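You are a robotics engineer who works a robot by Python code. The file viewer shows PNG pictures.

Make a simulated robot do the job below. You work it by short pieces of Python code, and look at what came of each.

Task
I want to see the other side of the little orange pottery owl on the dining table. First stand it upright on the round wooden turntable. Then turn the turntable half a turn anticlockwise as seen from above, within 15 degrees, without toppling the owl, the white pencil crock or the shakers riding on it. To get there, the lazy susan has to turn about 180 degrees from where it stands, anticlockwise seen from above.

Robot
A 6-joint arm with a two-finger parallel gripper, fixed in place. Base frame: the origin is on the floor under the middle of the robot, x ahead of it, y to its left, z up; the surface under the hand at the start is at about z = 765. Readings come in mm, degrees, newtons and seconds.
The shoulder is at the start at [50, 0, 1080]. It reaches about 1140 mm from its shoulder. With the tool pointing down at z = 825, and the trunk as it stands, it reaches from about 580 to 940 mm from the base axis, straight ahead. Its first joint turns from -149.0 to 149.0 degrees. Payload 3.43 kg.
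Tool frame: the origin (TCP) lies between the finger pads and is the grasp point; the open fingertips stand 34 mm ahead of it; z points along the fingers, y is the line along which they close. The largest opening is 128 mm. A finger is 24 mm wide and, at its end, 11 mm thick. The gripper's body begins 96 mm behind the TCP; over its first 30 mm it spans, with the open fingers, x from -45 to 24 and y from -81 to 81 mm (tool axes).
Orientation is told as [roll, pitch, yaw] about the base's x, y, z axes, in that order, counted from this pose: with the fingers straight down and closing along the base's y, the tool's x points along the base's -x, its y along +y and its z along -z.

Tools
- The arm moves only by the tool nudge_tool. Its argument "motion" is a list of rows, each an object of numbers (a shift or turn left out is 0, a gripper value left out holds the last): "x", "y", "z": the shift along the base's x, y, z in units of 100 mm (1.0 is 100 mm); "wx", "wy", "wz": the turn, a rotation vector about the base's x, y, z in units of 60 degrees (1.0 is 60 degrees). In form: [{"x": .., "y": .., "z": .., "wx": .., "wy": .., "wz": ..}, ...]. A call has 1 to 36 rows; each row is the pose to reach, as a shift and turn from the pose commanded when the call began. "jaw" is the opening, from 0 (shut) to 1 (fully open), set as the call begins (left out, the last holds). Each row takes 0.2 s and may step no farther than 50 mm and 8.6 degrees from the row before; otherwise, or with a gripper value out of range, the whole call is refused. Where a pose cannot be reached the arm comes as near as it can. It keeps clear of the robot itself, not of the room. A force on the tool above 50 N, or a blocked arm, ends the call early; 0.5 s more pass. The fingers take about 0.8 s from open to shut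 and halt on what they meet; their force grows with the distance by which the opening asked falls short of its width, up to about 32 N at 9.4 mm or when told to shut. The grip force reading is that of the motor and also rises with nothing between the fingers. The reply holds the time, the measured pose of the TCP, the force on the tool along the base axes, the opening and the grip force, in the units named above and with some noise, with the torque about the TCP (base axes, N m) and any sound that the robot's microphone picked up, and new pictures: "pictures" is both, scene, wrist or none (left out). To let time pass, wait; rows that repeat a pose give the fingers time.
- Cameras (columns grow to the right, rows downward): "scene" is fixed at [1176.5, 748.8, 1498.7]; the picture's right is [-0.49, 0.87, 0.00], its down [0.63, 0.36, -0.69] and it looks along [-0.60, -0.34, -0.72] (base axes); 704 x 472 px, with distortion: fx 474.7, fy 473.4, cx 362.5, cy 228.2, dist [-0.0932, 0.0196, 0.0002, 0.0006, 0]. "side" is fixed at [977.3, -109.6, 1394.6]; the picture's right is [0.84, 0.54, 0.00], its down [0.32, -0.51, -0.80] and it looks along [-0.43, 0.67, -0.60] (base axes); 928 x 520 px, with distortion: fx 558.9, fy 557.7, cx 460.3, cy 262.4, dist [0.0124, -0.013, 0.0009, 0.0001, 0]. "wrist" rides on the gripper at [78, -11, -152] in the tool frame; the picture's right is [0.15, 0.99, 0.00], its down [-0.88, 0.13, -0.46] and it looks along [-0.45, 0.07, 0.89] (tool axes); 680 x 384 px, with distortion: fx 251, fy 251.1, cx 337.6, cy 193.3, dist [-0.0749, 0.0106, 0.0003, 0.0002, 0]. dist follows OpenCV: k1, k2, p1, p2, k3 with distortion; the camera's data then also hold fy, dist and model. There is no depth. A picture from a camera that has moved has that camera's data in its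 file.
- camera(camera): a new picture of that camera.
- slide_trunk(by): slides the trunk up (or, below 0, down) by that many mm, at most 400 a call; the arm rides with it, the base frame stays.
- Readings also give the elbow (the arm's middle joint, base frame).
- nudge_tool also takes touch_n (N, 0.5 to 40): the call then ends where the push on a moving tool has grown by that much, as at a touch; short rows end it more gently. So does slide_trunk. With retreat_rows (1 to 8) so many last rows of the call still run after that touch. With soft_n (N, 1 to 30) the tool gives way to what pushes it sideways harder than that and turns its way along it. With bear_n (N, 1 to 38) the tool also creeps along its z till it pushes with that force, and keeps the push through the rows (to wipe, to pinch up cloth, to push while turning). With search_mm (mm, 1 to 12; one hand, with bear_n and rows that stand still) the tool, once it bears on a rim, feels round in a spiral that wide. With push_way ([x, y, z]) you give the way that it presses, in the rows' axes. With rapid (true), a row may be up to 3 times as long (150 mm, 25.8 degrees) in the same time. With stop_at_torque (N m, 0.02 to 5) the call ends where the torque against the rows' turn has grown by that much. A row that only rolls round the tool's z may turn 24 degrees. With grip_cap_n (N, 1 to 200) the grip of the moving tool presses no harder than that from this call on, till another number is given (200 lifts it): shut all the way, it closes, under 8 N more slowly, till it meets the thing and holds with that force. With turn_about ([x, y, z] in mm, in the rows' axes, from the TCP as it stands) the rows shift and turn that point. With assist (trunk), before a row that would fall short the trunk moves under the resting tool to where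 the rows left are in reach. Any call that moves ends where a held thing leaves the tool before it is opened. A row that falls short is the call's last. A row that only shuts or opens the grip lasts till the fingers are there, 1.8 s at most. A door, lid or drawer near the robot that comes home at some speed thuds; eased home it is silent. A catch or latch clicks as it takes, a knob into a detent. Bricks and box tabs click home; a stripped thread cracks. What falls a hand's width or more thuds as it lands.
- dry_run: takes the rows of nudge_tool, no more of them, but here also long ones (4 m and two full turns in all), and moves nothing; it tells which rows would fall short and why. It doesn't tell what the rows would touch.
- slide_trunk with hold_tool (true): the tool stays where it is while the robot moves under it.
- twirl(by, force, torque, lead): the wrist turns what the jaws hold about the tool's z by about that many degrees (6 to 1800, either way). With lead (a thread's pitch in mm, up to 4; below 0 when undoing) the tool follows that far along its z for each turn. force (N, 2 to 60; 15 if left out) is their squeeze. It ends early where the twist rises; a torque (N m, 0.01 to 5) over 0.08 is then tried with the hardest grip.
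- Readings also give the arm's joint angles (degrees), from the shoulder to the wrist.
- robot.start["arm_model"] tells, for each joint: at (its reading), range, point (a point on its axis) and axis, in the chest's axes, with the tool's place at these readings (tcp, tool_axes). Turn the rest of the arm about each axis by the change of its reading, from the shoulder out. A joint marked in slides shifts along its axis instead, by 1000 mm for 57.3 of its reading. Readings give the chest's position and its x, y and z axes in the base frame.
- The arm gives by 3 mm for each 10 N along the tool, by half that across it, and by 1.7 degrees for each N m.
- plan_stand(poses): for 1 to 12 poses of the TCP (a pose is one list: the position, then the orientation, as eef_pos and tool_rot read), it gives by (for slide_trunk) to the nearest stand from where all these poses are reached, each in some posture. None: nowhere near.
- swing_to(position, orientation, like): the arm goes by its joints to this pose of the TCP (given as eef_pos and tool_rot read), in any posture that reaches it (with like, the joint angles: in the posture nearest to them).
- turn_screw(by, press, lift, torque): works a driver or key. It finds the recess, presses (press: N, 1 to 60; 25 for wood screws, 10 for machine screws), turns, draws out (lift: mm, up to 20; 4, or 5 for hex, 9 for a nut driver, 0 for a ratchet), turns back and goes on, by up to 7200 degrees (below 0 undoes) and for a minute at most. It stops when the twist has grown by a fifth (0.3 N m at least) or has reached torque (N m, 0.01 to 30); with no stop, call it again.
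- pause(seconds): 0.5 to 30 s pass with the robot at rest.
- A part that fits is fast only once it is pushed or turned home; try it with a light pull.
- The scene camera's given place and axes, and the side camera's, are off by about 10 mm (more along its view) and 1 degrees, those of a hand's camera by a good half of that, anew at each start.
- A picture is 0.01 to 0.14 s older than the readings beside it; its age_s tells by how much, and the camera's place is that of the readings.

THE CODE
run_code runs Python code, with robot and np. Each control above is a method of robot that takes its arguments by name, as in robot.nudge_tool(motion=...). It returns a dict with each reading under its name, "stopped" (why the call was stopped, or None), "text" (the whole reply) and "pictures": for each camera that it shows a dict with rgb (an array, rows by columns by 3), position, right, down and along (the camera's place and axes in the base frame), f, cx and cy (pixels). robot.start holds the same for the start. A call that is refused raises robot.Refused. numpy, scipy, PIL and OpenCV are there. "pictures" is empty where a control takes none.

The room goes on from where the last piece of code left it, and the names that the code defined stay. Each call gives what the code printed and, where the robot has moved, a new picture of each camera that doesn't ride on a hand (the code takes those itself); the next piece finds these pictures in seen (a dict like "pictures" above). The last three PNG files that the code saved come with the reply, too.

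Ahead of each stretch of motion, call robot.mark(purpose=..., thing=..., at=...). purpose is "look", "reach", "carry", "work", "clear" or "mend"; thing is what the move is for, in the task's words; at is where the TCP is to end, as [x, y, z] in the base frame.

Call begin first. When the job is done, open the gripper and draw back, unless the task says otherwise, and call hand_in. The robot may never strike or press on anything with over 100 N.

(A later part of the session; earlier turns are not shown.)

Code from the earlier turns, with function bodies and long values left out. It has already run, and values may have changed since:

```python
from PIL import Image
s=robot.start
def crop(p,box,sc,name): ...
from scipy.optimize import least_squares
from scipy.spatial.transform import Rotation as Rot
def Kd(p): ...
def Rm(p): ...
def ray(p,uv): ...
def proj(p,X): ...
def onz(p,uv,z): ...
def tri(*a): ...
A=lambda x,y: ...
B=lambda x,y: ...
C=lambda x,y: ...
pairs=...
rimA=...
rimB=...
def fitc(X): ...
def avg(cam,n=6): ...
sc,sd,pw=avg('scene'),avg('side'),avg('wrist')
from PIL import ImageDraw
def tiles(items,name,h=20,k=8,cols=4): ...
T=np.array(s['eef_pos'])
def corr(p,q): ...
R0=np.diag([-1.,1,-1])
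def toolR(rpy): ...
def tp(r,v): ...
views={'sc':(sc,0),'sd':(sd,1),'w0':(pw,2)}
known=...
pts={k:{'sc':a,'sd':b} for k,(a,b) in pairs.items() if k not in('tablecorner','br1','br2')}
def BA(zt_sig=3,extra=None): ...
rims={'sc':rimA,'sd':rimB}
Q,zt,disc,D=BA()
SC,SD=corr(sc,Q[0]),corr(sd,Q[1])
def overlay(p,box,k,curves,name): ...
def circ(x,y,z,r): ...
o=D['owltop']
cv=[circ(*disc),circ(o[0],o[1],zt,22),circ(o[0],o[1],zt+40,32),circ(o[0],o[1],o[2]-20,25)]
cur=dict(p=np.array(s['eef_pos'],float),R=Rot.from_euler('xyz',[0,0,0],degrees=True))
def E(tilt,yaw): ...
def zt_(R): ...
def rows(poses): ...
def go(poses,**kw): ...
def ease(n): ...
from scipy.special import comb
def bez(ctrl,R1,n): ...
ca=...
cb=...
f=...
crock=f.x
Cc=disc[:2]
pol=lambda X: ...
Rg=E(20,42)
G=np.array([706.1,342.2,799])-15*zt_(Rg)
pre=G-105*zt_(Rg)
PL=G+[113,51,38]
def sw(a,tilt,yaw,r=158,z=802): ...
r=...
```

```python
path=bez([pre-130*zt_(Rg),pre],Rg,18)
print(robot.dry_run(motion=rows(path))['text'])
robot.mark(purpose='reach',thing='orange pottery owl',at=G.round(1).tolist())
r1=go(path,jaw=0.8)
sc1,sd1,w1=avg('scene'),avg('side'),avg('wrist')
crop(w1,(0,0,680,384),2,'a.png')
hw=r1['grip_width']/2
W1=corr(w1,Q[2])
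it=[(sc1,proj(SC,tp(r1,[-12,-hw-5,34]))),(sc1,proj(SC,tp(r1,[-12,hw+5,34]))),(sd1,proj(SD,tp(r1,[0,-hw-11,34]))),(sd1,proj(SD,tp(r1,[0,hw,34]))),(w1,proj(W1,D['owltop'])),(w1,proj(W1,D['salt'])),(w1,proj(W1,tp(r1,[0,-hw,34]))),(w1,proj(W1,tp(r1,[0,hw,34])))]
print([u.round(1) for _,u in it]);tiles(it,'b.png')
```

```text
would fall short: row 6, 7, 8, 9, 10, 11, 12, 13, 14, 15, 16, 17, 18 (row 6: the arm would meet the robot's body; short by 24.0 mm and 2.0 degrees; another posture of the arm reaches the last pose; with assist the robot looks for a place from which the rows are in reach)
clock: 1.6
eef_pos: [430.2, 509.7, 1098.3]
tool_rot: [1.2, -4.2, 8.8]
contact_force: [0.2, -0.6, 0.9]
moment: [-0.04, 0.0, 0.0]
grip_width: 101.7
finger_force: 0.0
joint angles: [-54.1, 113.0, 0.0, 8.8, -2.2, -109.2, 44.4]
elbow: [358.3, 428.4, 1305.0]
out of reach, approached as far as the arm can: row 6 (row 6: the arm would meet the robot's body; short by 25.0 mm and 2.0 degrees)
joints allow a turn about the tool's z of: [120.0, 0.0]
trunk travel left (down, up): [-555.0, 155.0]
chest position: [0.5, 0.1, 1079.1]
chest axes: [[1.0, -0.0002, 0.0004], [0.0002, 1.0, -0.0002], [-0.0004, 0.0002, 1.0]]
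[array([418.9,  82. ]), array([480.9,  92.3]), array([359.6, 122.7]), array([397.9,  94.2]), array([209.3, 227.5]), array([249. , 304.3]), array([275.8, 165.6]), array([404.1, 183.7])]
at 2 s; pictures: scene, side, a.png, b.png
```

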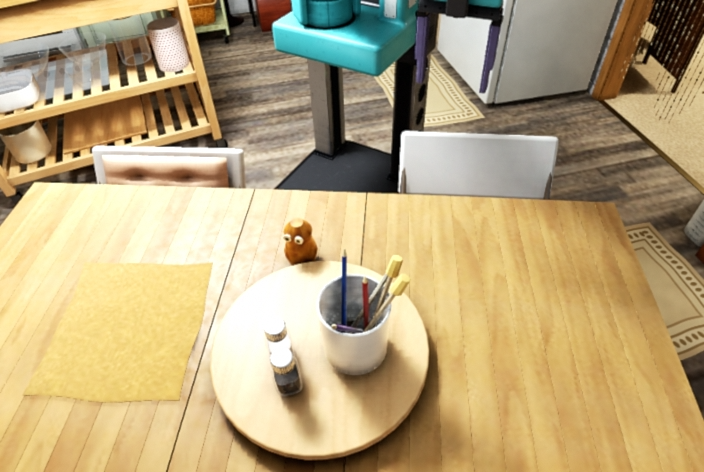

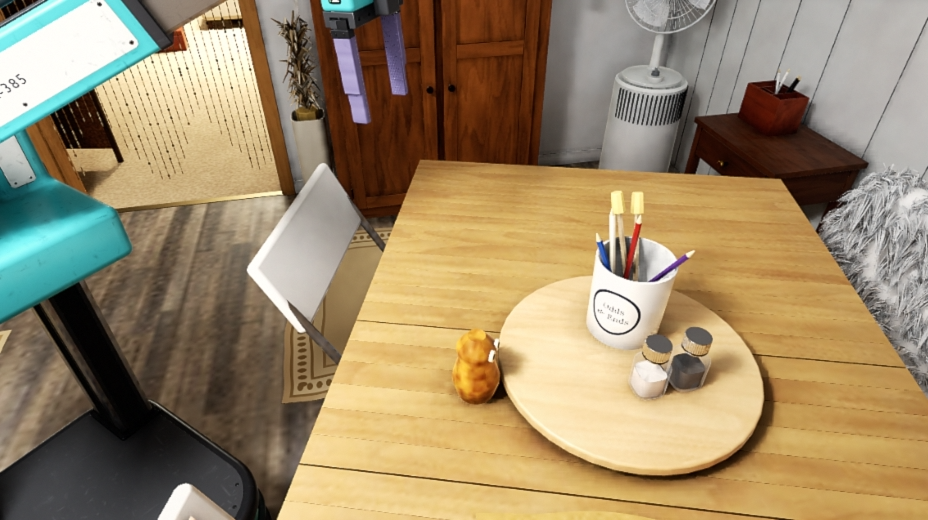

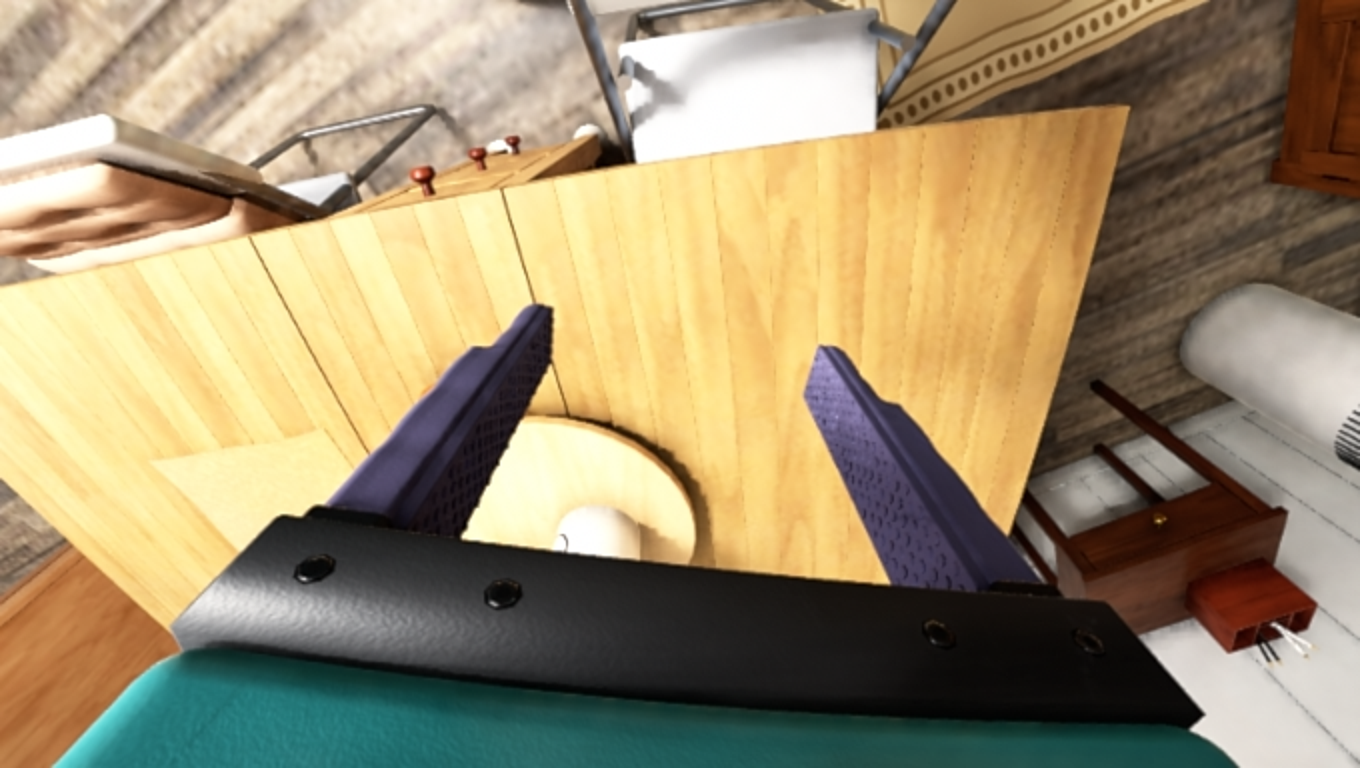

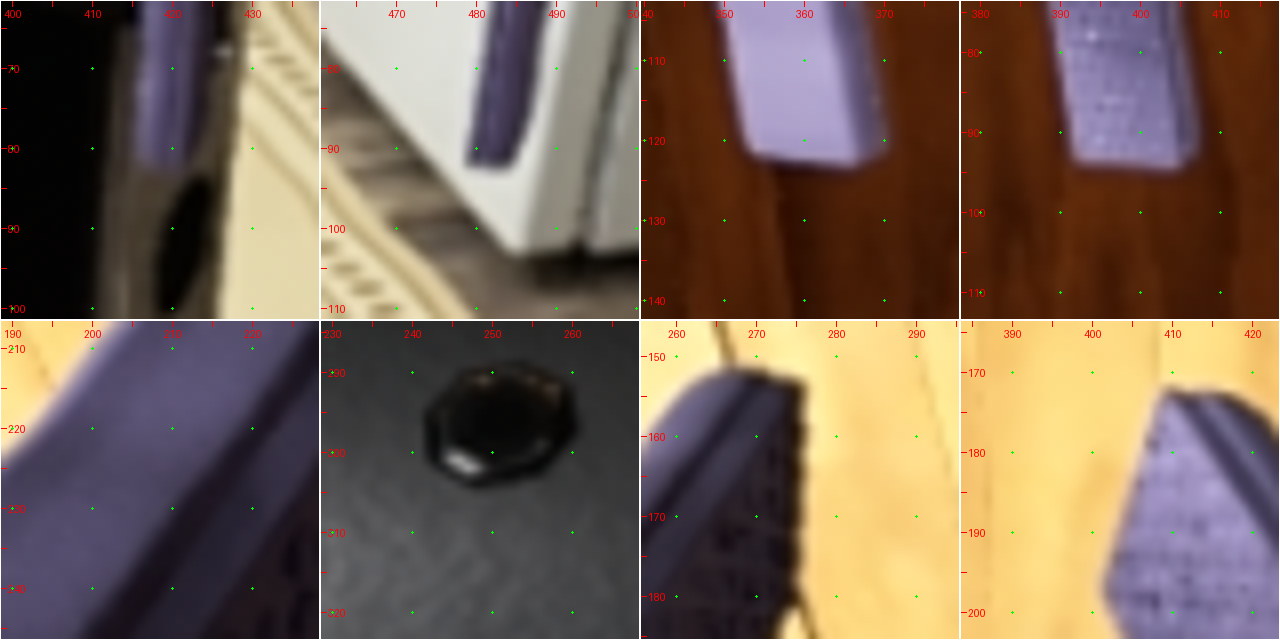

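```python
print(r1['stopped'])
def sync(r): cur['p']=np.array(r['eef_pos'],float);cur['R']=Rot.from_euler('xyz',r['tool_rot'],degrees=True)
sync(r1)
def go(poses,**kw):
    t=robot.dry_run(motion=rows(poses))['text']
    assert t.startswith('every row'),t
    r=robot.nudge_tool(motion=rows(poses),**kw)
    if r['stopped'] or np.linalg.norm(np.array(r['eef_pos'])-poses[-1][0])>3: sync(r)
    else: cur['p'],cur['R']=np.array(poses[-1][0],float),poses[-1][1]
    print(r['text'],'\nSTOP:',r['stopped']); return r
for ctrl in ([pre-70*zt_(Rg),pre],[pre+[0,0,70],pre],[[560,450,1020],pre-60*zt_(Rg),pre],[pre]):
    print(np.round(ctrl).tolist(),robot.dry_run(motion=rows(bez(ctrl,Rg,14)))['text'])
```

```text
None
[[658.0, 299.0, 978.0], [676.0, 315.0, 912.0]] would fall short: row 1, 2, 3, 4, 5, 6, 7, 8, 9, 10, 11, 12, 13, 14 (row 1: the arm would meet the robot's body; short by 5.0 mm and 0.0 degrees; another posture of the arm reaches the last pose; with assist the robot looks for a place from which the rows are in reach)
[[676.0, 315.0, 982.0], [676.0, 315.0, 912.0]] would fall short: row 1, 2, 3, 4, 5, 6, 7, 8, 9, 10, 11, 12, 13, 14 (row 1: the arm would meet the robot's body; short by 5.0 mm and 0.0 degrees; another posture of the arm reaches the last pose; with assist the robot looks for a place from which the rows are in reach)
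[[560.0, 450.0, 1020.0], [660.0, 301.0, 968.0], [676.0, 315.0, 912.0]] would fall short: row 1, 2, 3, 4, 5, 6, 7, 8, 9, 10, 11, 12, 13, 14 (row 1: the arm would meet the robot's body; short by 5.0 mm and 0.0 degrees; another posture of the arm reaches the last pose; with assist the robot looks for a place from which the rows are in reach)
[[676.0, 315.0, 912.0]] would fall short: row 1, 2, 3, 4, 5, 6, 7, 8, 9, 10, 11, 12, 13, 14 (row 1: the arm would meet the robot's body; short by 5.0 mm and 0.0 degrees; another posture of the arm reaches the last pose; with assist the robot looks for a place from which the rows are in reach)
at 2 s; pictures: scene, side
```

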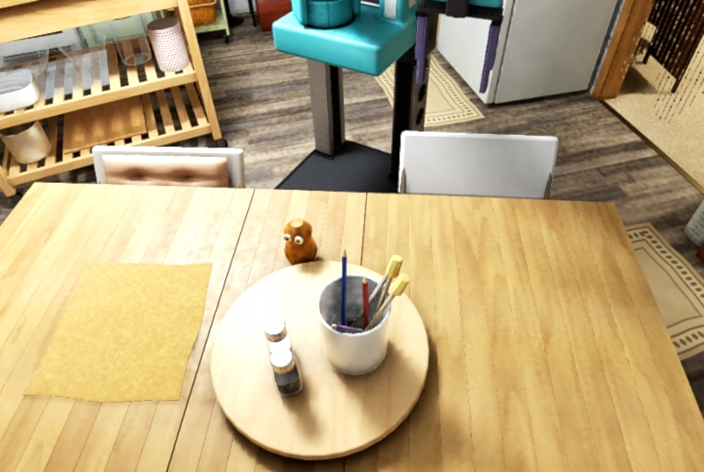

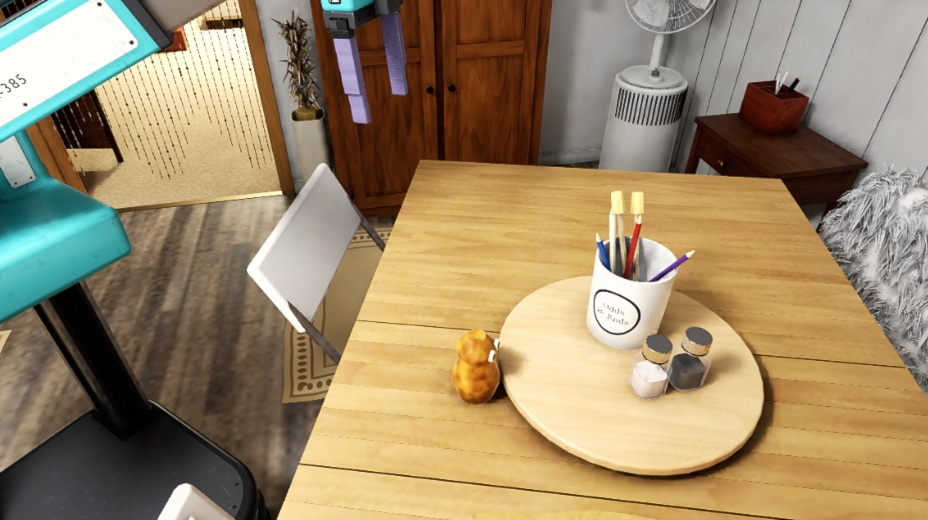

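```python
def jt(p,R):
    w=p-246*zt_(R)-[50,0,1079]; d=np.linalg.norm(w)
    return np.round([-np.degrees(np.arctan2(w[1],w[0])),90+np.degrees(np.arcsin(w[2]/d)),(d-520)*.0573],1)
print(jt(cur['p'],cur['R']),jt(pre,Rg),jt(G,Rg))
for tilt in (20,10,0):
    R_=E(tilt,42);G_=np.array([706.1,342.2,799])-15*zt_(R_);pre_=G_-105*zt_(R_)
    for c1 in ([560,510,1050],[580,560,1030]):
        ps=bez([c1,pre_-60*zt_(R_),pre_],R_,14)
        print(tilt,c1,robot.dry_run(motion=rows(ps+[(G_,R_)]))['text'])
        print([jt(*q).tolist() for q in ps[1::2]])
```

```text
[-54.1 113.1   8.8] [-24.7  95.9   5.9] [-25.6  87.    7.7]
20 [560, 510, 1050] would fall short: row 1, 2, 3, 4, 5, 6, 7, 8, 9, 10, 11, 12, 13, 14, 15 (row 1: the arm would meet the robot's body; short by 5.0 mm and 0.0 degrees; another posture of the arm reaches the last pose; with assist the robot looks for a place from which the rows are in reach)
[[-52.7, 112.3, 9.0], [-48.7, 110.3, 9.0], [-42.8, 107.7, 8.2], [-36.0, 104.7, 7.1], [-29.6, 101.2, 6.2], [-25.4, 97.8, 5.9], [-24.7, 95.9, 5.9]]
20 [580, 560, 1030] would fall short: row 1, 2, 3, 4, 5, 6, 7, 8, 9, 10, 11, 12, 13, 14, 15 (row 1: the arm would meet the robot's body; short by 5.0 mm and 0.0 degrees; another posture of the arm reaches the last pose; with assist the robot looks for a place from which the rows are in reach)
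[[-53.1, 112.0, 9.2], [-49.7, 109.4, 9.8], [-43.9, 106.5, 9.2], [-37.0, 103.7, 7.9], [-30.3, 100.9, 6.6], [-25.6, 97.8, 5.9], [-24.7, 95.9, 5.9]]
10 [560, 510, 1050] would fall short: row 1, 2, 3, 4, 5, 6, 7, 8, 9, 10, 11, 12, 13, 14, 15 (row 1: the arm would meet the robot's body; short by 5.0 mm and 0.0 degrees; another posture of the arm reaches the last pose; with assist the robot looks for a place from which the rows are in reach)
[[-52.6, 112.2, 9.1], [-48.5, 110.1, 9.6], [-42.6, 107.5, 9.6], [-36.2, 104.6, 9.4], [-30.4, 101.5, 9.3], [-26.8, 98.4, 9.3], [-26.2, 96.8, 9.4]]
10 [580, 560, 1030] would fall short: row 1, 2, 3, 4, 5, 6, 7, 8, 9, 10, 11, 12, 13, 14, 15 (row 1: the arm would meet the robot's body; short by 5.0 mm and 0.0 degrees; another posture of the arm reaches the last pose; with assist the robot looks for a place from which the rows are in reach)
[[-53.0, 112.0, 9.4], [-49.5, 109.3, 10.3], [-43.8, 106.4, 10.6], [-37.2, 103.7, 10.2], [-31.0, 101.1, 9.7], [-27.0, 98.4, 9.4], [-26.2, 96.8, 9.4]]
0 [560, 510, 1050] would fall short: row 1, 2, 3, 4, 5, 6, 7, 8, 9, 10, 11, 12, 13, 14, 15 (row 1: the arm would meet the robot's body; short by 5.0 mm and 0.0 degrees; another posture of the arm reaches the last pose; with assist the robot looks for a place from which the rows are in reach)
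[[-52.5, 112.2, 9.3], [-48.3, 109.9, 10.1], [-42.4, 107.1, 11.0], [-36.4, 104.1, 11.8], [-31.2, 101.0, 12.5], [-28.1, 98.2, 12.9], [-27.5, 96.6, 12.9]]
0 [580, 560, 1030] would fall short: row 1, 2, 3, 4, 5, 6, 7, 8, 9, 10, 11, 12, 13, 14, 15 (row 1: the arm would meet the robot's body; short by 5.0 mm and 0.0 degrees; another posture of the arm reaches the last pose; with assist the robot looks for a place from which the rows are in reach)
[[-52.9, 111.9, 9.5], [-49.2, 109.1, 10.9], [-43.6, 106.1, 12.0], [-37.3, 103.3, 12.6], [-31.8, 100.7, 12.9], [-28.2, 98.1, 12.9], [-27.5, 96.6, 12.9]]
at 2 s; pictures: scene, side
```

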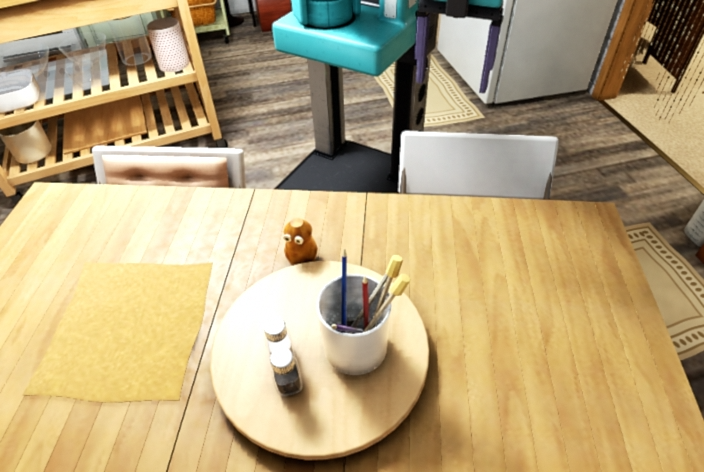

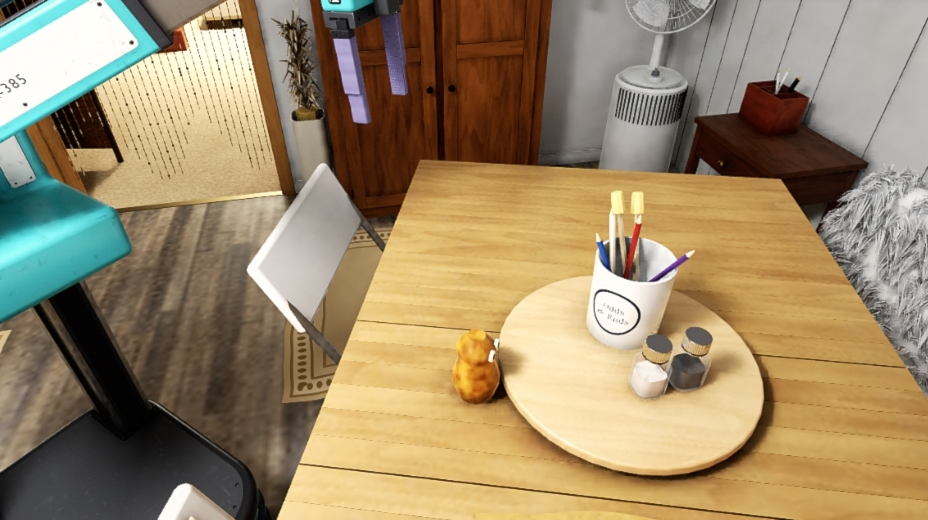

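```python
def bez2(ctrl,rpy1,n,ft=lambda e:e,fy=lambda e:e):
    ps=bez(ctrl,cur['R'],n);a=cur['R'].as_euler('xyz',degrees=True);b=np.array(rpy1,float)
    return [(p,Rot.from_euler('xyz',a+(b-a)*np.array([ft(e),ft(e),fy(e)]),degrees=True)) for (p,_),e in zip(ps,ease(n))]
for d in ([0,0,0],[0,0,-20],[15,15,0],[15,-15,0]):
    print(d,robot.dry_run(motion=rows([(cur['p']+d,cur['R'])]))['text'])
cands={}
for i,ctrl in enumerate(([pre-70*zt_(Rg),pre],[[500,490,1010],pre-60*zt_(Rg),pre])):
    for j,(ft,fy) in enumerate(((lambda e:e,lambda e:e*e),(lambda e:1-(1-e)**2,lambda e:e*e),(lambda e:1-(1-e)**2,lambda e:e**3))):
        ps=bez2(ctrl,[0,-20,42],14,ft,fy);cands[i,j]=ps
        print(i,j,robot.dry_run(motion=rows(ps+[(G,Rg)]))['text'])
```

```text
[0, 0, 0] every row is in reach
[0, 0, -20] every row is in reach
[15, 15, 0] every row is in reach
[15, -15, 0] would fall short: row 1 (row 1: the arm would meet the robot's body; short by 20.0 mm and 0.0 degrees; the last pose is in reach with the trunk moved by 50.0 mm; with assist the robot looks for a place from which the rows are in reach)
0 0 would fall short: row 1, 2, 3, 4, 5, 6, 7, 8, 9, 10, 11, 12, 13, 14, 15 (row 1: the arm would meet the robot's body; short by 5.0 mm and 0.0 degrees; another posture of the arm reaches the last pose; with assist the robot looks for a place from which the rows are in reach)
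0 1 would fall short: row 1, 2, 3, 4, 5, 6, 7, 8, 9, 10, 11, 12, 13, 14, 15 (row 1: the arm would meet the robot's body; short by 5.0 mm and 0.0 degrees; another posture of the arm reaches the last pose; with assist the robot looks for a place from which the rows are in reach)
0 2 would fall short: row 1, 2, 3, 4, 5, 6, 7, 8, 9, 10, 11, 12, 13, 14, 15 (row 1: the arm would meet the robot's body; short by 5.0 mm and 0.0 degrees; another posture of the arm reaches the last pose; with assist the robot looks for a place from which the rows are in reach)
1 0 would fall short: row 2, 3, 4, 5, 6, 7, 8, 9, 10, 11, 12, 13, 14, 15 (row 2: the arm would meet the robot's body; short by 18.0 mm and 1.0 degrees; another posture of the arm reaches the last pose; with assist the robot looks for a place from which the rows are in reach)
1 1 would fall short: row 2, 3, 4, 5, 6, 7, 8, 9, 10, 11, 12, 13, 14, 15 (row 2: the arm would meet the robot's body; short by 17.0 mm and 1.0 degrees; another posture of the arm reaches the last pose; with assist the robot looks for a place from which the rows are in reach)
1 2 would fall short: row 2, 3, 4, 5, 6, 7, 8, 9, 10, 11, 12, 13, 14, 15 (row 2: the arm would meet the robot's body; short by 17.0 mm and 1.0 degrees; another posture of the arm reaches the last pose; with assist the robot looks for a place from which the rows are in reach)
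at 2 s; pictures: scene, side
```

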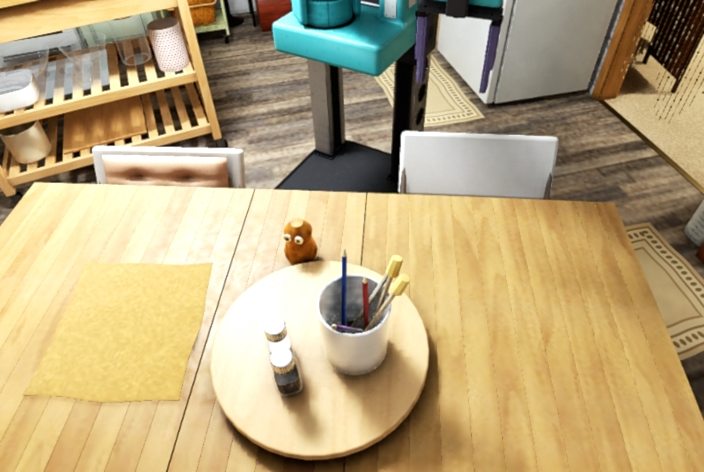

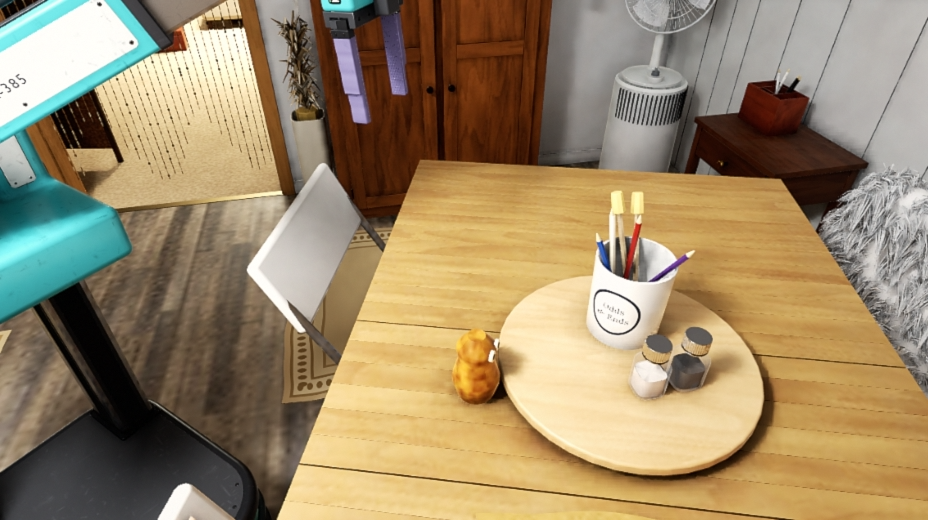

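```python
def split(R):
    z=R.apply([0,0,1.]);ax=np.cross([0,0,1.],z);n=np.linalg.norm(ax)
    sv=ax/n*np.arctan2(n,z[2]) if n>1e-9 else np.zeros(3)
    return sv,(Rot.from_rotvec(-sv)*R).as_rotvec()[2]
def bez3(ctrl,R1,n,ft=lambda e:e,fy=lambda e:e):
    ps=bez(ctrl,cur['R'],n);s0,y0=split(cur['R']);s1,y1=split(R1)
    return [(p,Rot.from_rotvec(s0+(s1-s0)*ft(e))*Rot.from_rotvec([0,0,y0+(y1-y0)*fy(e)])) for (p,_),e in zip(ps,ease(n))]
def steps(ps):
    q=[(cur['p'],cur['R'])]+ps
    return round(max(np.linalg.norm(a[0]-b[0]) for a,b in zip(q,q[1:])),1),round(max(np.degrees((a[1]*b[1].inv()).magnitude()) for a,b in zip(q,q[1:])),1)
for i,c1 in enumerate(([500,490,1010],[500,510,1000],[490,530,1000],[460,530,990])):
    for j,(ft,fy) in enumerate(((lambda e:1-(1-e)**2,lambda e:e*e),(lambda e:1-(1-e)**3,lambda e:e**2))):
        ps=bez3([c1,pre-70*zt_(Rg),pre],Rg,14,ft,fy);cands[i,j]=ps
        print(i,j,steps(ps),robot.dry_run(motion=rows(ps+[(G,Rg)]))['text'])
```

```text
0 0 (np.float64(39.9), np.float64(4.7)) every row is in reach
0 1 (np.float64(39.9), np.float64(4.7)) every row is in reach
1 0 (np.float64(40.2), np.float64(4.7)) every row is in reach
1 1 (np.float64(40.2), np.float64(4.7)) every row is in reach
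2 0 (np.float64(40.5), np.float64(4.7)) every row is in reach
2 1 (np.float64(40.5), np.float64(4.7)) every row is in reach
3 0 (np.float64(40.8), np.float64(4.7)) every row is in reach
3 1 (np.float64(40.8), np.float64(4.7)) every row is in reach
at 2 s; pictures: scene, side
```

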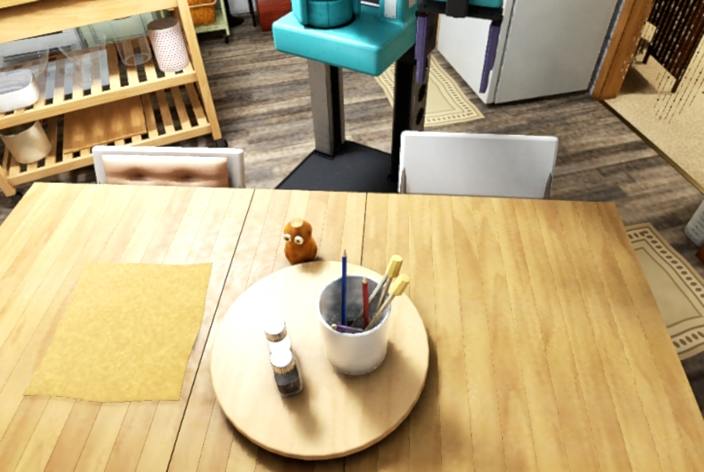

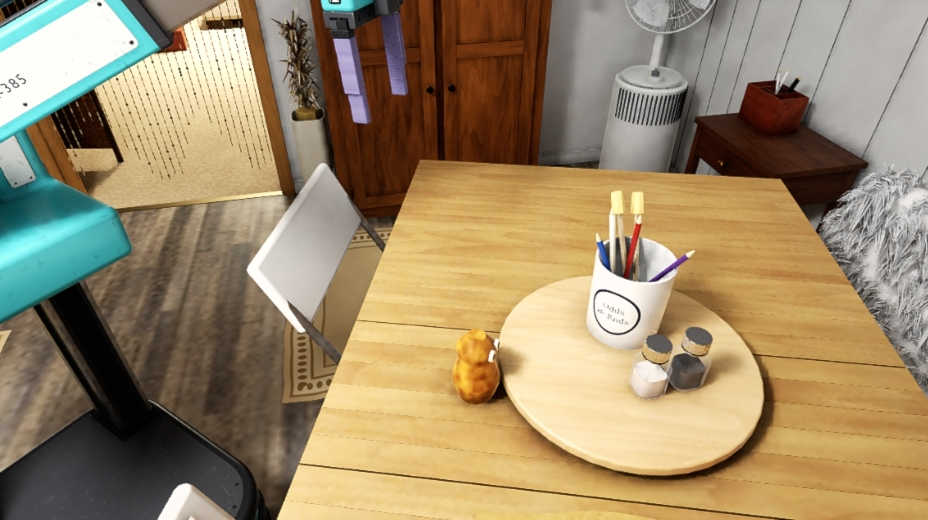

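```python
robot.mark(purpose='reach',thing='orange pottery owl',at=G.round(1).tolist())
r2=go(cands[0,0])
sc2,sd2,w2=avg('scene'),avg('side'),avg('wrist')
crop(w2,(0,0,680,384),2,'a.png')
hw=r2['grip_width']/2
W2=corr(w2,Q[2])
it=[(sc2,proj(SC,tp(r2,[-12,-hw-5,34]))),(sc2,proj(SC,tp(r2,[-12,hw+5,34]))),(sd2,proj(SD,tp(r2,[0,-hw-11,34]))),(sd2,proj(SD,tp(r2,[0,hw,34])))]+[(w2,proj(W2,D[k])) for k in('owltop','salt','pepper')]+[(w1,proj(W1,D[k])) for k in('t_c','t_s1','t_s2')]
print([u.round(1) for _,u in it]);tiles(it,'b.png')
```

```text
clock: 4.9
eef_pos: [675.7, 313.8, 911.8]
tool_rot: [-0.1, -20.0, 41.8]
contact_force: [-0.3, 1.2, 0.3]
moment: [-0.02, 0.0, 0.01]
grip_width: 101.7
finger_force: 0.1
joint angles: [-24.7, 95.8, 0.0, 5.9, 5.8, -76.7, -17.6]
elbow: [523.1, 214.1, 1134.1]
joints allow a turn about the tool's z of: [190.0, -150.0]
trunk travel left (down, up): [-555.0, 155.0]
chest position: [0.8, -0.0, 1079.1]
chest axes: [[1.0, -0.0002, 0.0001], [0.0002, 1.0, -0.0001], [-0.0001, 0.0001, 1.0]] 
STOP: None
[array([264. , 215.9]), array([324. , 206.3]), array([461.5, 369.7]), array([448.3, 307.3]), array([339.3, 194.5]), array([277.2, 291. ]), array([280.5, 303.6]), array([566.7,  51.4]), array([250.4,  92.5]), array([124.1, 116.7])]
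at 5 s; pictures: scene, side, a.png, b.png
```

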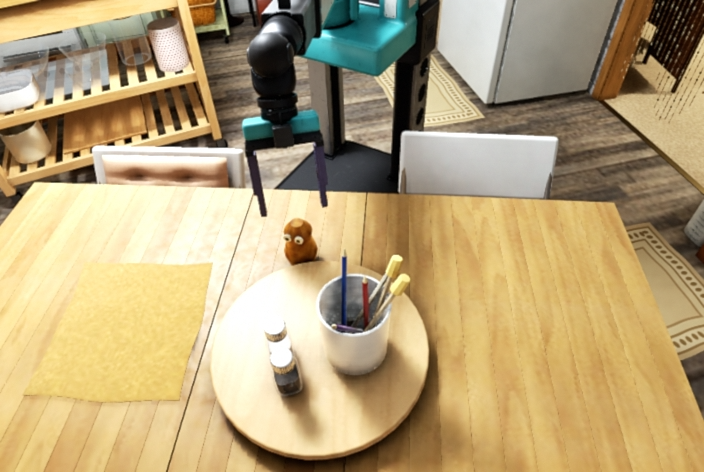

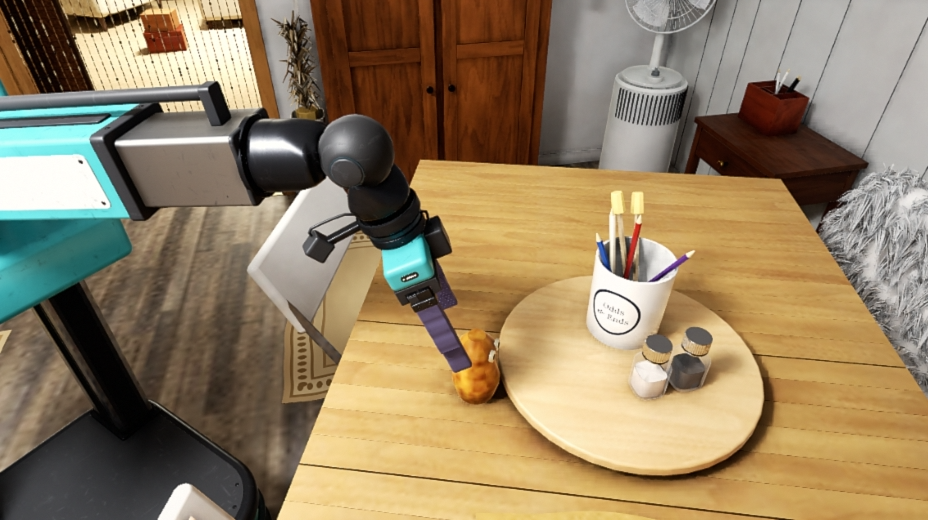

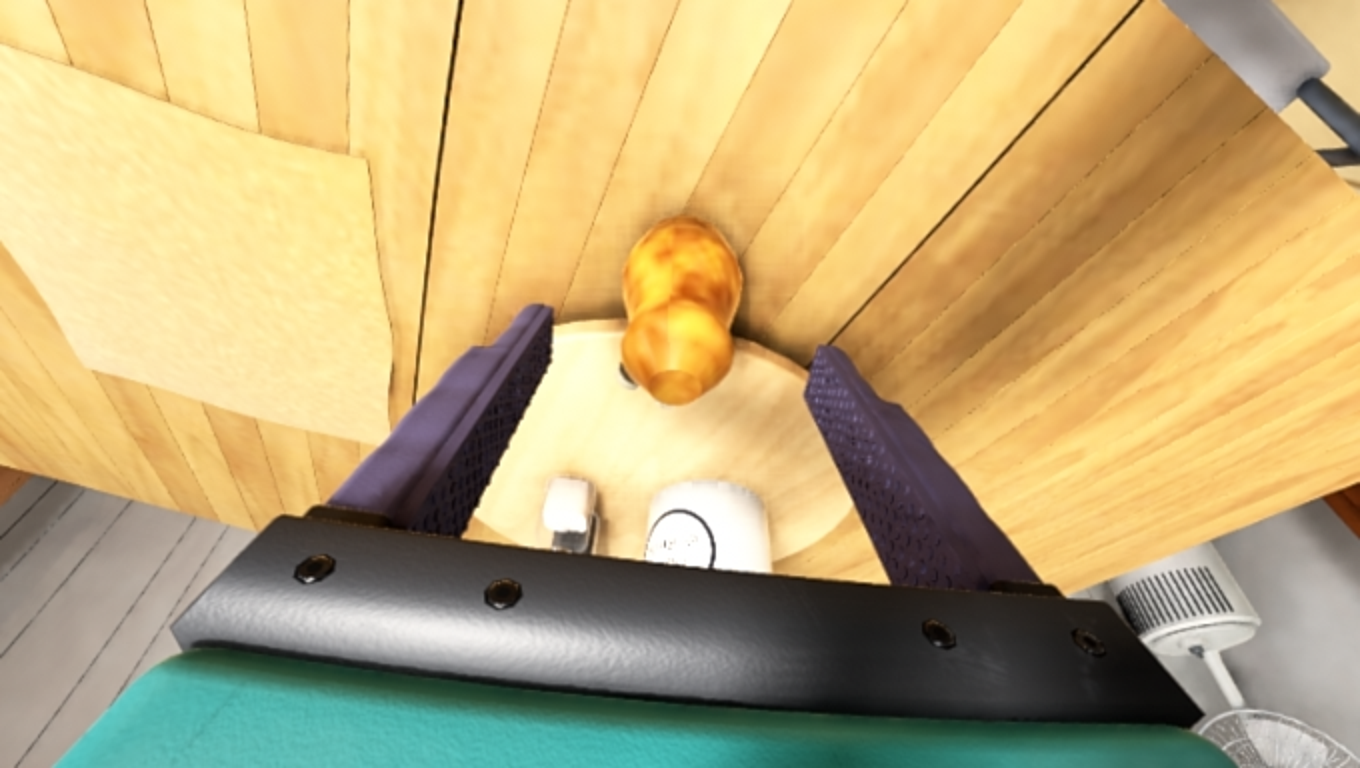

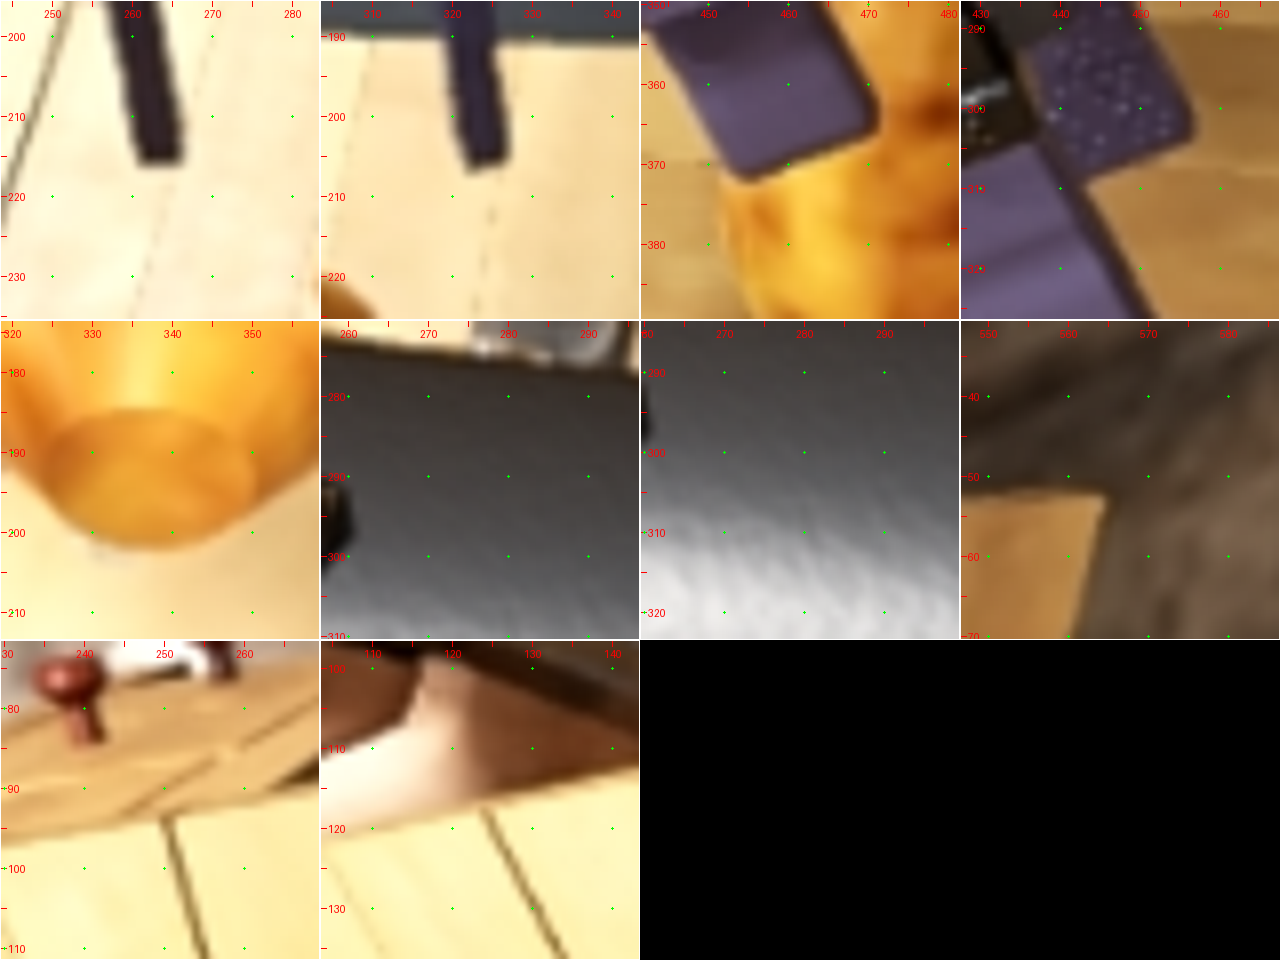

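```python
views.update(w1=(w1,2),w2=(w2,2))
known+=[('sc',(263.6,216.1),tp(r2,[-12,-hw-5,34])),('sc',(324.3,206.5),tp(r2,[-12,hw+5,34])),('sd',(462.7,369.3),tp(r2,[0,-hw-11,34])),('sd',(449.5,307),tp(r2,[0,hw,34])),
('sc',(418.5,82.5),tp(r1,[-12,-hw-5,34])),('sc',(481.5,92.3),tp(r1,[-12,hw+5,34])),('sd',(359.8,122.5),tp(r1,[0,-hw-11,34])),('sd',(398.3,94.2),tp(r1,[0,hw,34]))]
pts['owltop']['w2']=(337.2,193.6)
pts['t_c']['w1']=(564.8,52.2);pts['t_s1']['w1']=(250,93.3);pts['t_s2']['w1']=(123.8,117.3)
rims['w2']=[C(*q) for q in[(480,522),(510,541),(790,555),(830,532),(850,513)]]
rims['w1']=[C(*q) for q in[(695,520),(693,555)]]
Q,zt,disc,D=BA()
SC,SD=corr(sc,Q[0]),corr(sd,Q[1]);o=D['owltop']
cv=[circ(*disc),circ(o[0],o[1],zt,24),circ(o[0],o[1],zt+33,33),circ(o[0],o[1],o[2]-20,26)]
overlay(corr(w2,Q[2]),(220,90,450,300),5,cv,'a.png')
```

```text
rms 0.54 max 1.59
[[-5.15 -5.13  0.84 -0.46  0.25  0.74]
 [-7.08  0.13  8.29 -0.44 -0.17 -0.04]
 [-4.33 -2.21  5.04 -0.22  0.24 -0.02]]
table, disc [763.9 867.3 485.7 799.8 179.9] [1.1 1.  1.  1.2 0.5]
owltop [706.4 340.4 873.6] [0.6 0.7 0.9]
eyeR [735.  335.4 853.6] [1.  1.  1.3]
eyeL [729.9 357.  853.6] [1.  1.  1.3]
salt [910.8 441.7 883. ] [1.  1.2 1.4]
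pepper [949.7 480.7 883.4] [1.  1.3 1.5]
blue [792.6 498.5 973.9] [0.9 1.2 1.2]
red [830.5 553.1 984.6] [1.  1.3 1.3]
purple [907.8 545.9 962.5] [1.  1.4 1.4]
t_c [224.9 872.4 763.8] [1.9 1.7 1.1]
t_s1 [468.  358.2 763.9] [1.1 0.9 1.1]
t_s2 [580.1 122.2 763.8] [1.2 1.1 1.1]
at 5 s; pictures: a.png
```

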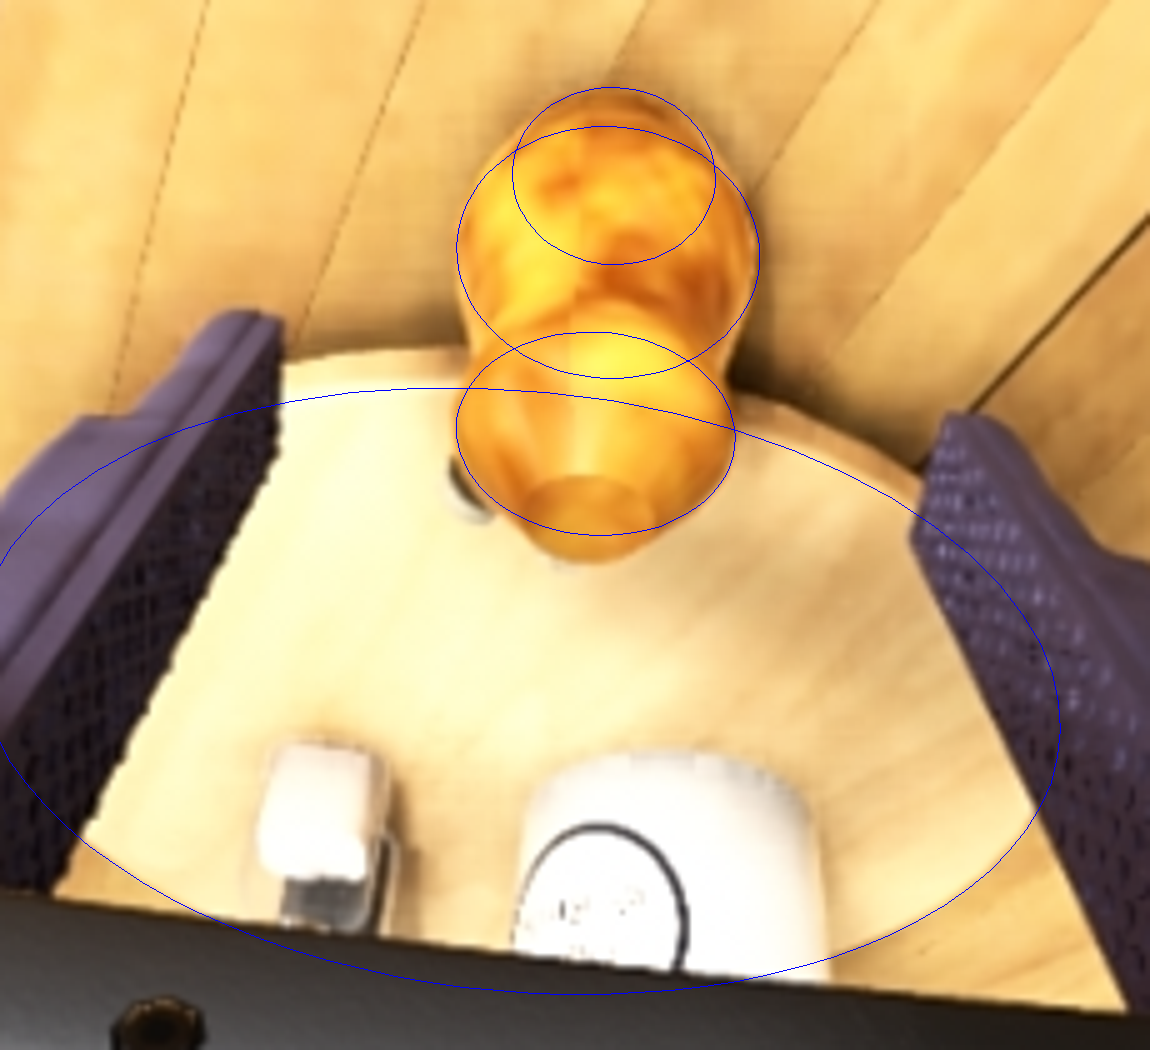

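```python
Cc=disc[:2].copy();D0={k:v.copy() for k,v in D.items()}
G=np.array([706.4,340.6,798])-13*zt_(Rg)
robot.mark(purpose='reach',thing='orange pottery owl',at=G.round(1).tolist())
r3=go(bez([G],Rg,7))
assert not r3['stopped'] and np.linalg.norm(r3['contact_force'])<4
r4=go([(G,Rg)],jaw=0,grip_cap_n=18,pictures='wrist')
crop(r4['pictures']['wrist'],(0,0,680,384),2,'a.png')
```

```text
clock: 6.8
eef_pos: [703.8, 337.8, 809.0]
tool_rot: [0.0, -19.9, 41.8]
contact_force: [-0.1, -0.9, -0.3]
moment: [-0.01, -0.01, 0.02]
grip_width: 101.7
finger_force: 0.1
joint angles: [-25.5, 86.6, 0.0, 7.8, 5.9, -67.6, -17.7]
elbow: [551.9, 239.8, 1044.7]
joints allow a turn about the tool's z of: [190.0, -150.0]
trunk travel left (down, up): [-555.0, 155.0]
chest position: [0.8, -0.1, 1079.1]
chest axes: [[1.0, -0.0001, 0.0001], [0.0001, 1.0, 0.0], [-0.0001, 0.0, 1.0]] 
STOP: None
clock: 8.9
eef_pos: [703.7, 337.4, 808.6]
tool_rot: [0.0, -19.9, 41.8]
contact_force: [0.6, -0.3, -0.3]
mean force: [-0.09, -0.02, -0.01]
moment: [0.01, 0.02, 0.02]
grip_width: 65.2
finger_force: 15.7
joint angles: [-25.4, 86.5, 0.0, 7.8, 6.0, -67.5, -17.7]
elbow: [548.6, 238.2, 1046.7]
joints allow a turn about the tool's z of: [190.0, -150.0]
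trunk travel left (down, up): [-555.0, 155.0]
chest position: [0.8, -0.1, 1079.1]
chest axes: [[1.0, -0.0001, 0.0001], [0.0001, 1.0, 0.0], [-0.0001, 0.0, 1.0]] 
STOP: None
at 9 s; pictures: scene, side, a.png
```

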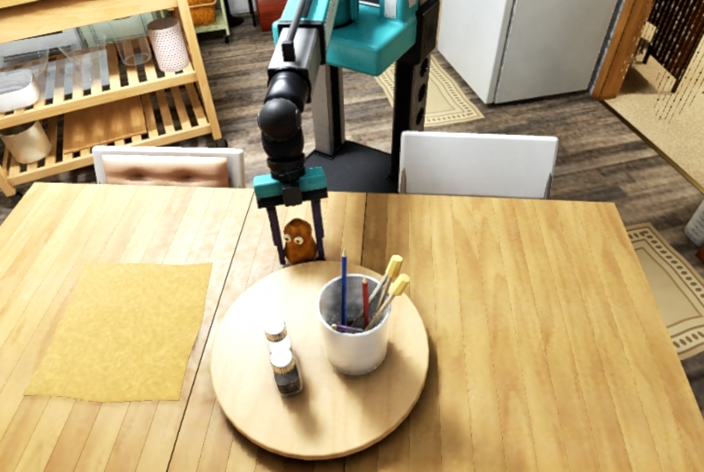

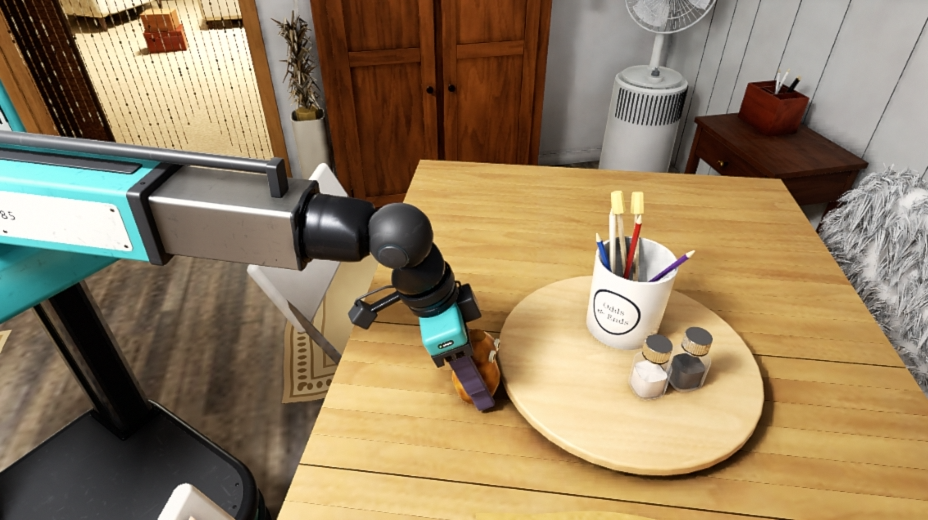

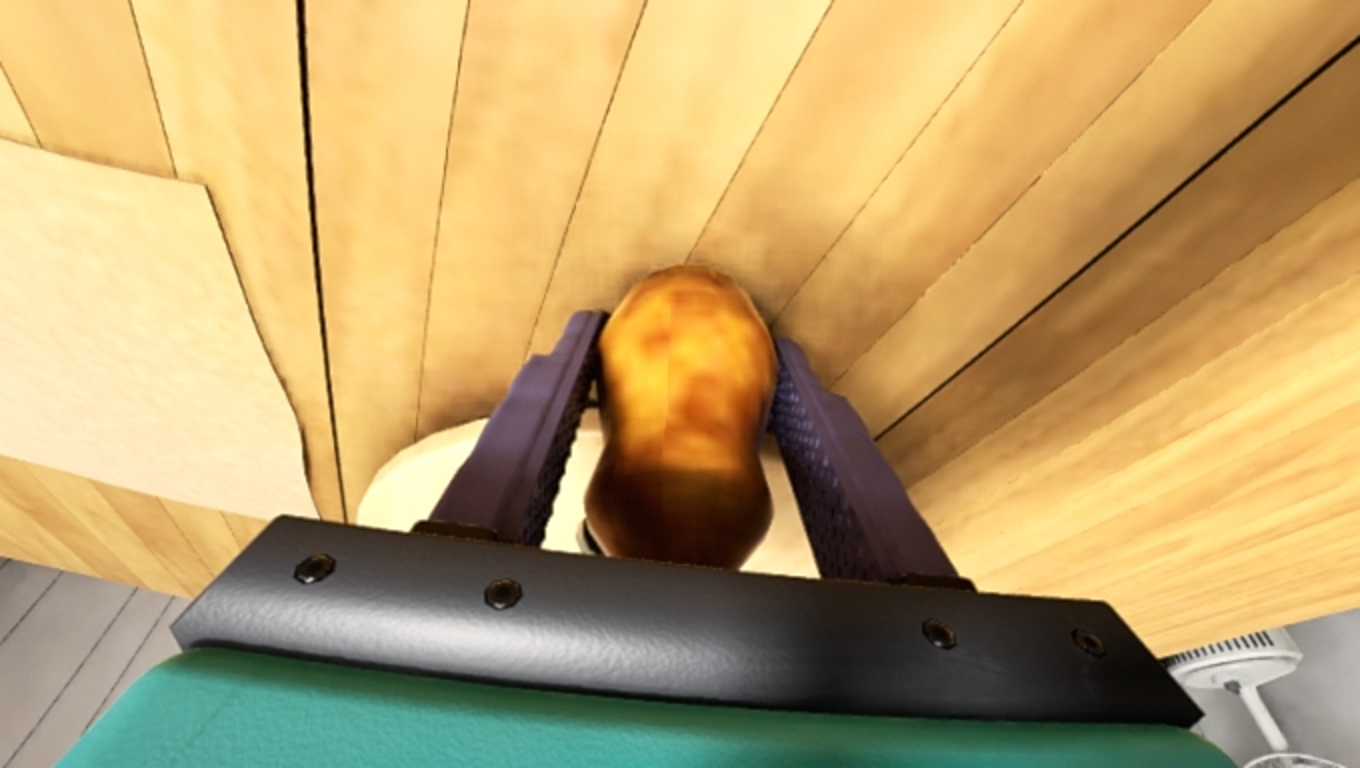

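```python
spot=Cc+105*np.array([np.cos(np.radians(243)),np.sin(np.radians(243))])
PL=G+np.r_[spot-[706.4,340.6],37]
ps=bez([G+[-5,-5,60],G+[-5,-5,90],PL+[0,0,50],PL+[0,0,11]],Rg,14)
for p,_ in ps: print((p-G).round(0), round(np.hypot(*((p-G)[:2]+[706.4,340.6]-Cc))-180,1))
robot.mark(purpose='carry',thing='orange pottery owl',at=PL.round(1).tolist())
r5=go(ps,pictures='wrist')
crop(r5['pictures']['wrist'],(0,0,680,384),2,'a.png')
```

```text
[-0. -0.  3.] 37.0
[-1. -1. 11.] 37.9
[-1. -2. 23.] 38.7
[-0. -2. 38.] 37.9
[ 6.  1. 55.] 31.9
[19.  7. 68.] 18.0
[37. 15. 75.] -0.2
[55. 24. 77.] -19.1
[73. 32. 76.] -37.0
[89. 40. 72.] -52.5
[102.  46.  66.] -64.6
[110.  50.  58.] -72.2
[113.  51.  51.] -74.8
[113.  52.  48.] -75.0
clock: 12.0
eef_pos: [818.1, 387.9, 856.1]
tool_rot: [0.0, -19.9, 41.7]
contact_force: [0.5, 0.8, -2.4]
moment: [-0.01, 0.0, 0.0]
grip_width: 65.1
finger_force: 15.0
joint angles: [-25.3, 90.6, 0.0, 14.9, 5.9, -71.5, -17.4]
elbow: [666.5, 292.9, 1086.0]
joints allow a turn about the tool's z of: [190.0, -150.0]
trunk travel left (down, up): [-555.0, 155.0]
chest position: [1.1, -0.0, 1079.1]
chest axes: [[1.0, -0.0001, -0.0002], [0.0001, 1.0, -0.0001], [0.0002, 0.0001, 1.0]] 
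STOP: None
at 12 s; pictures: scene, side, a.png
```

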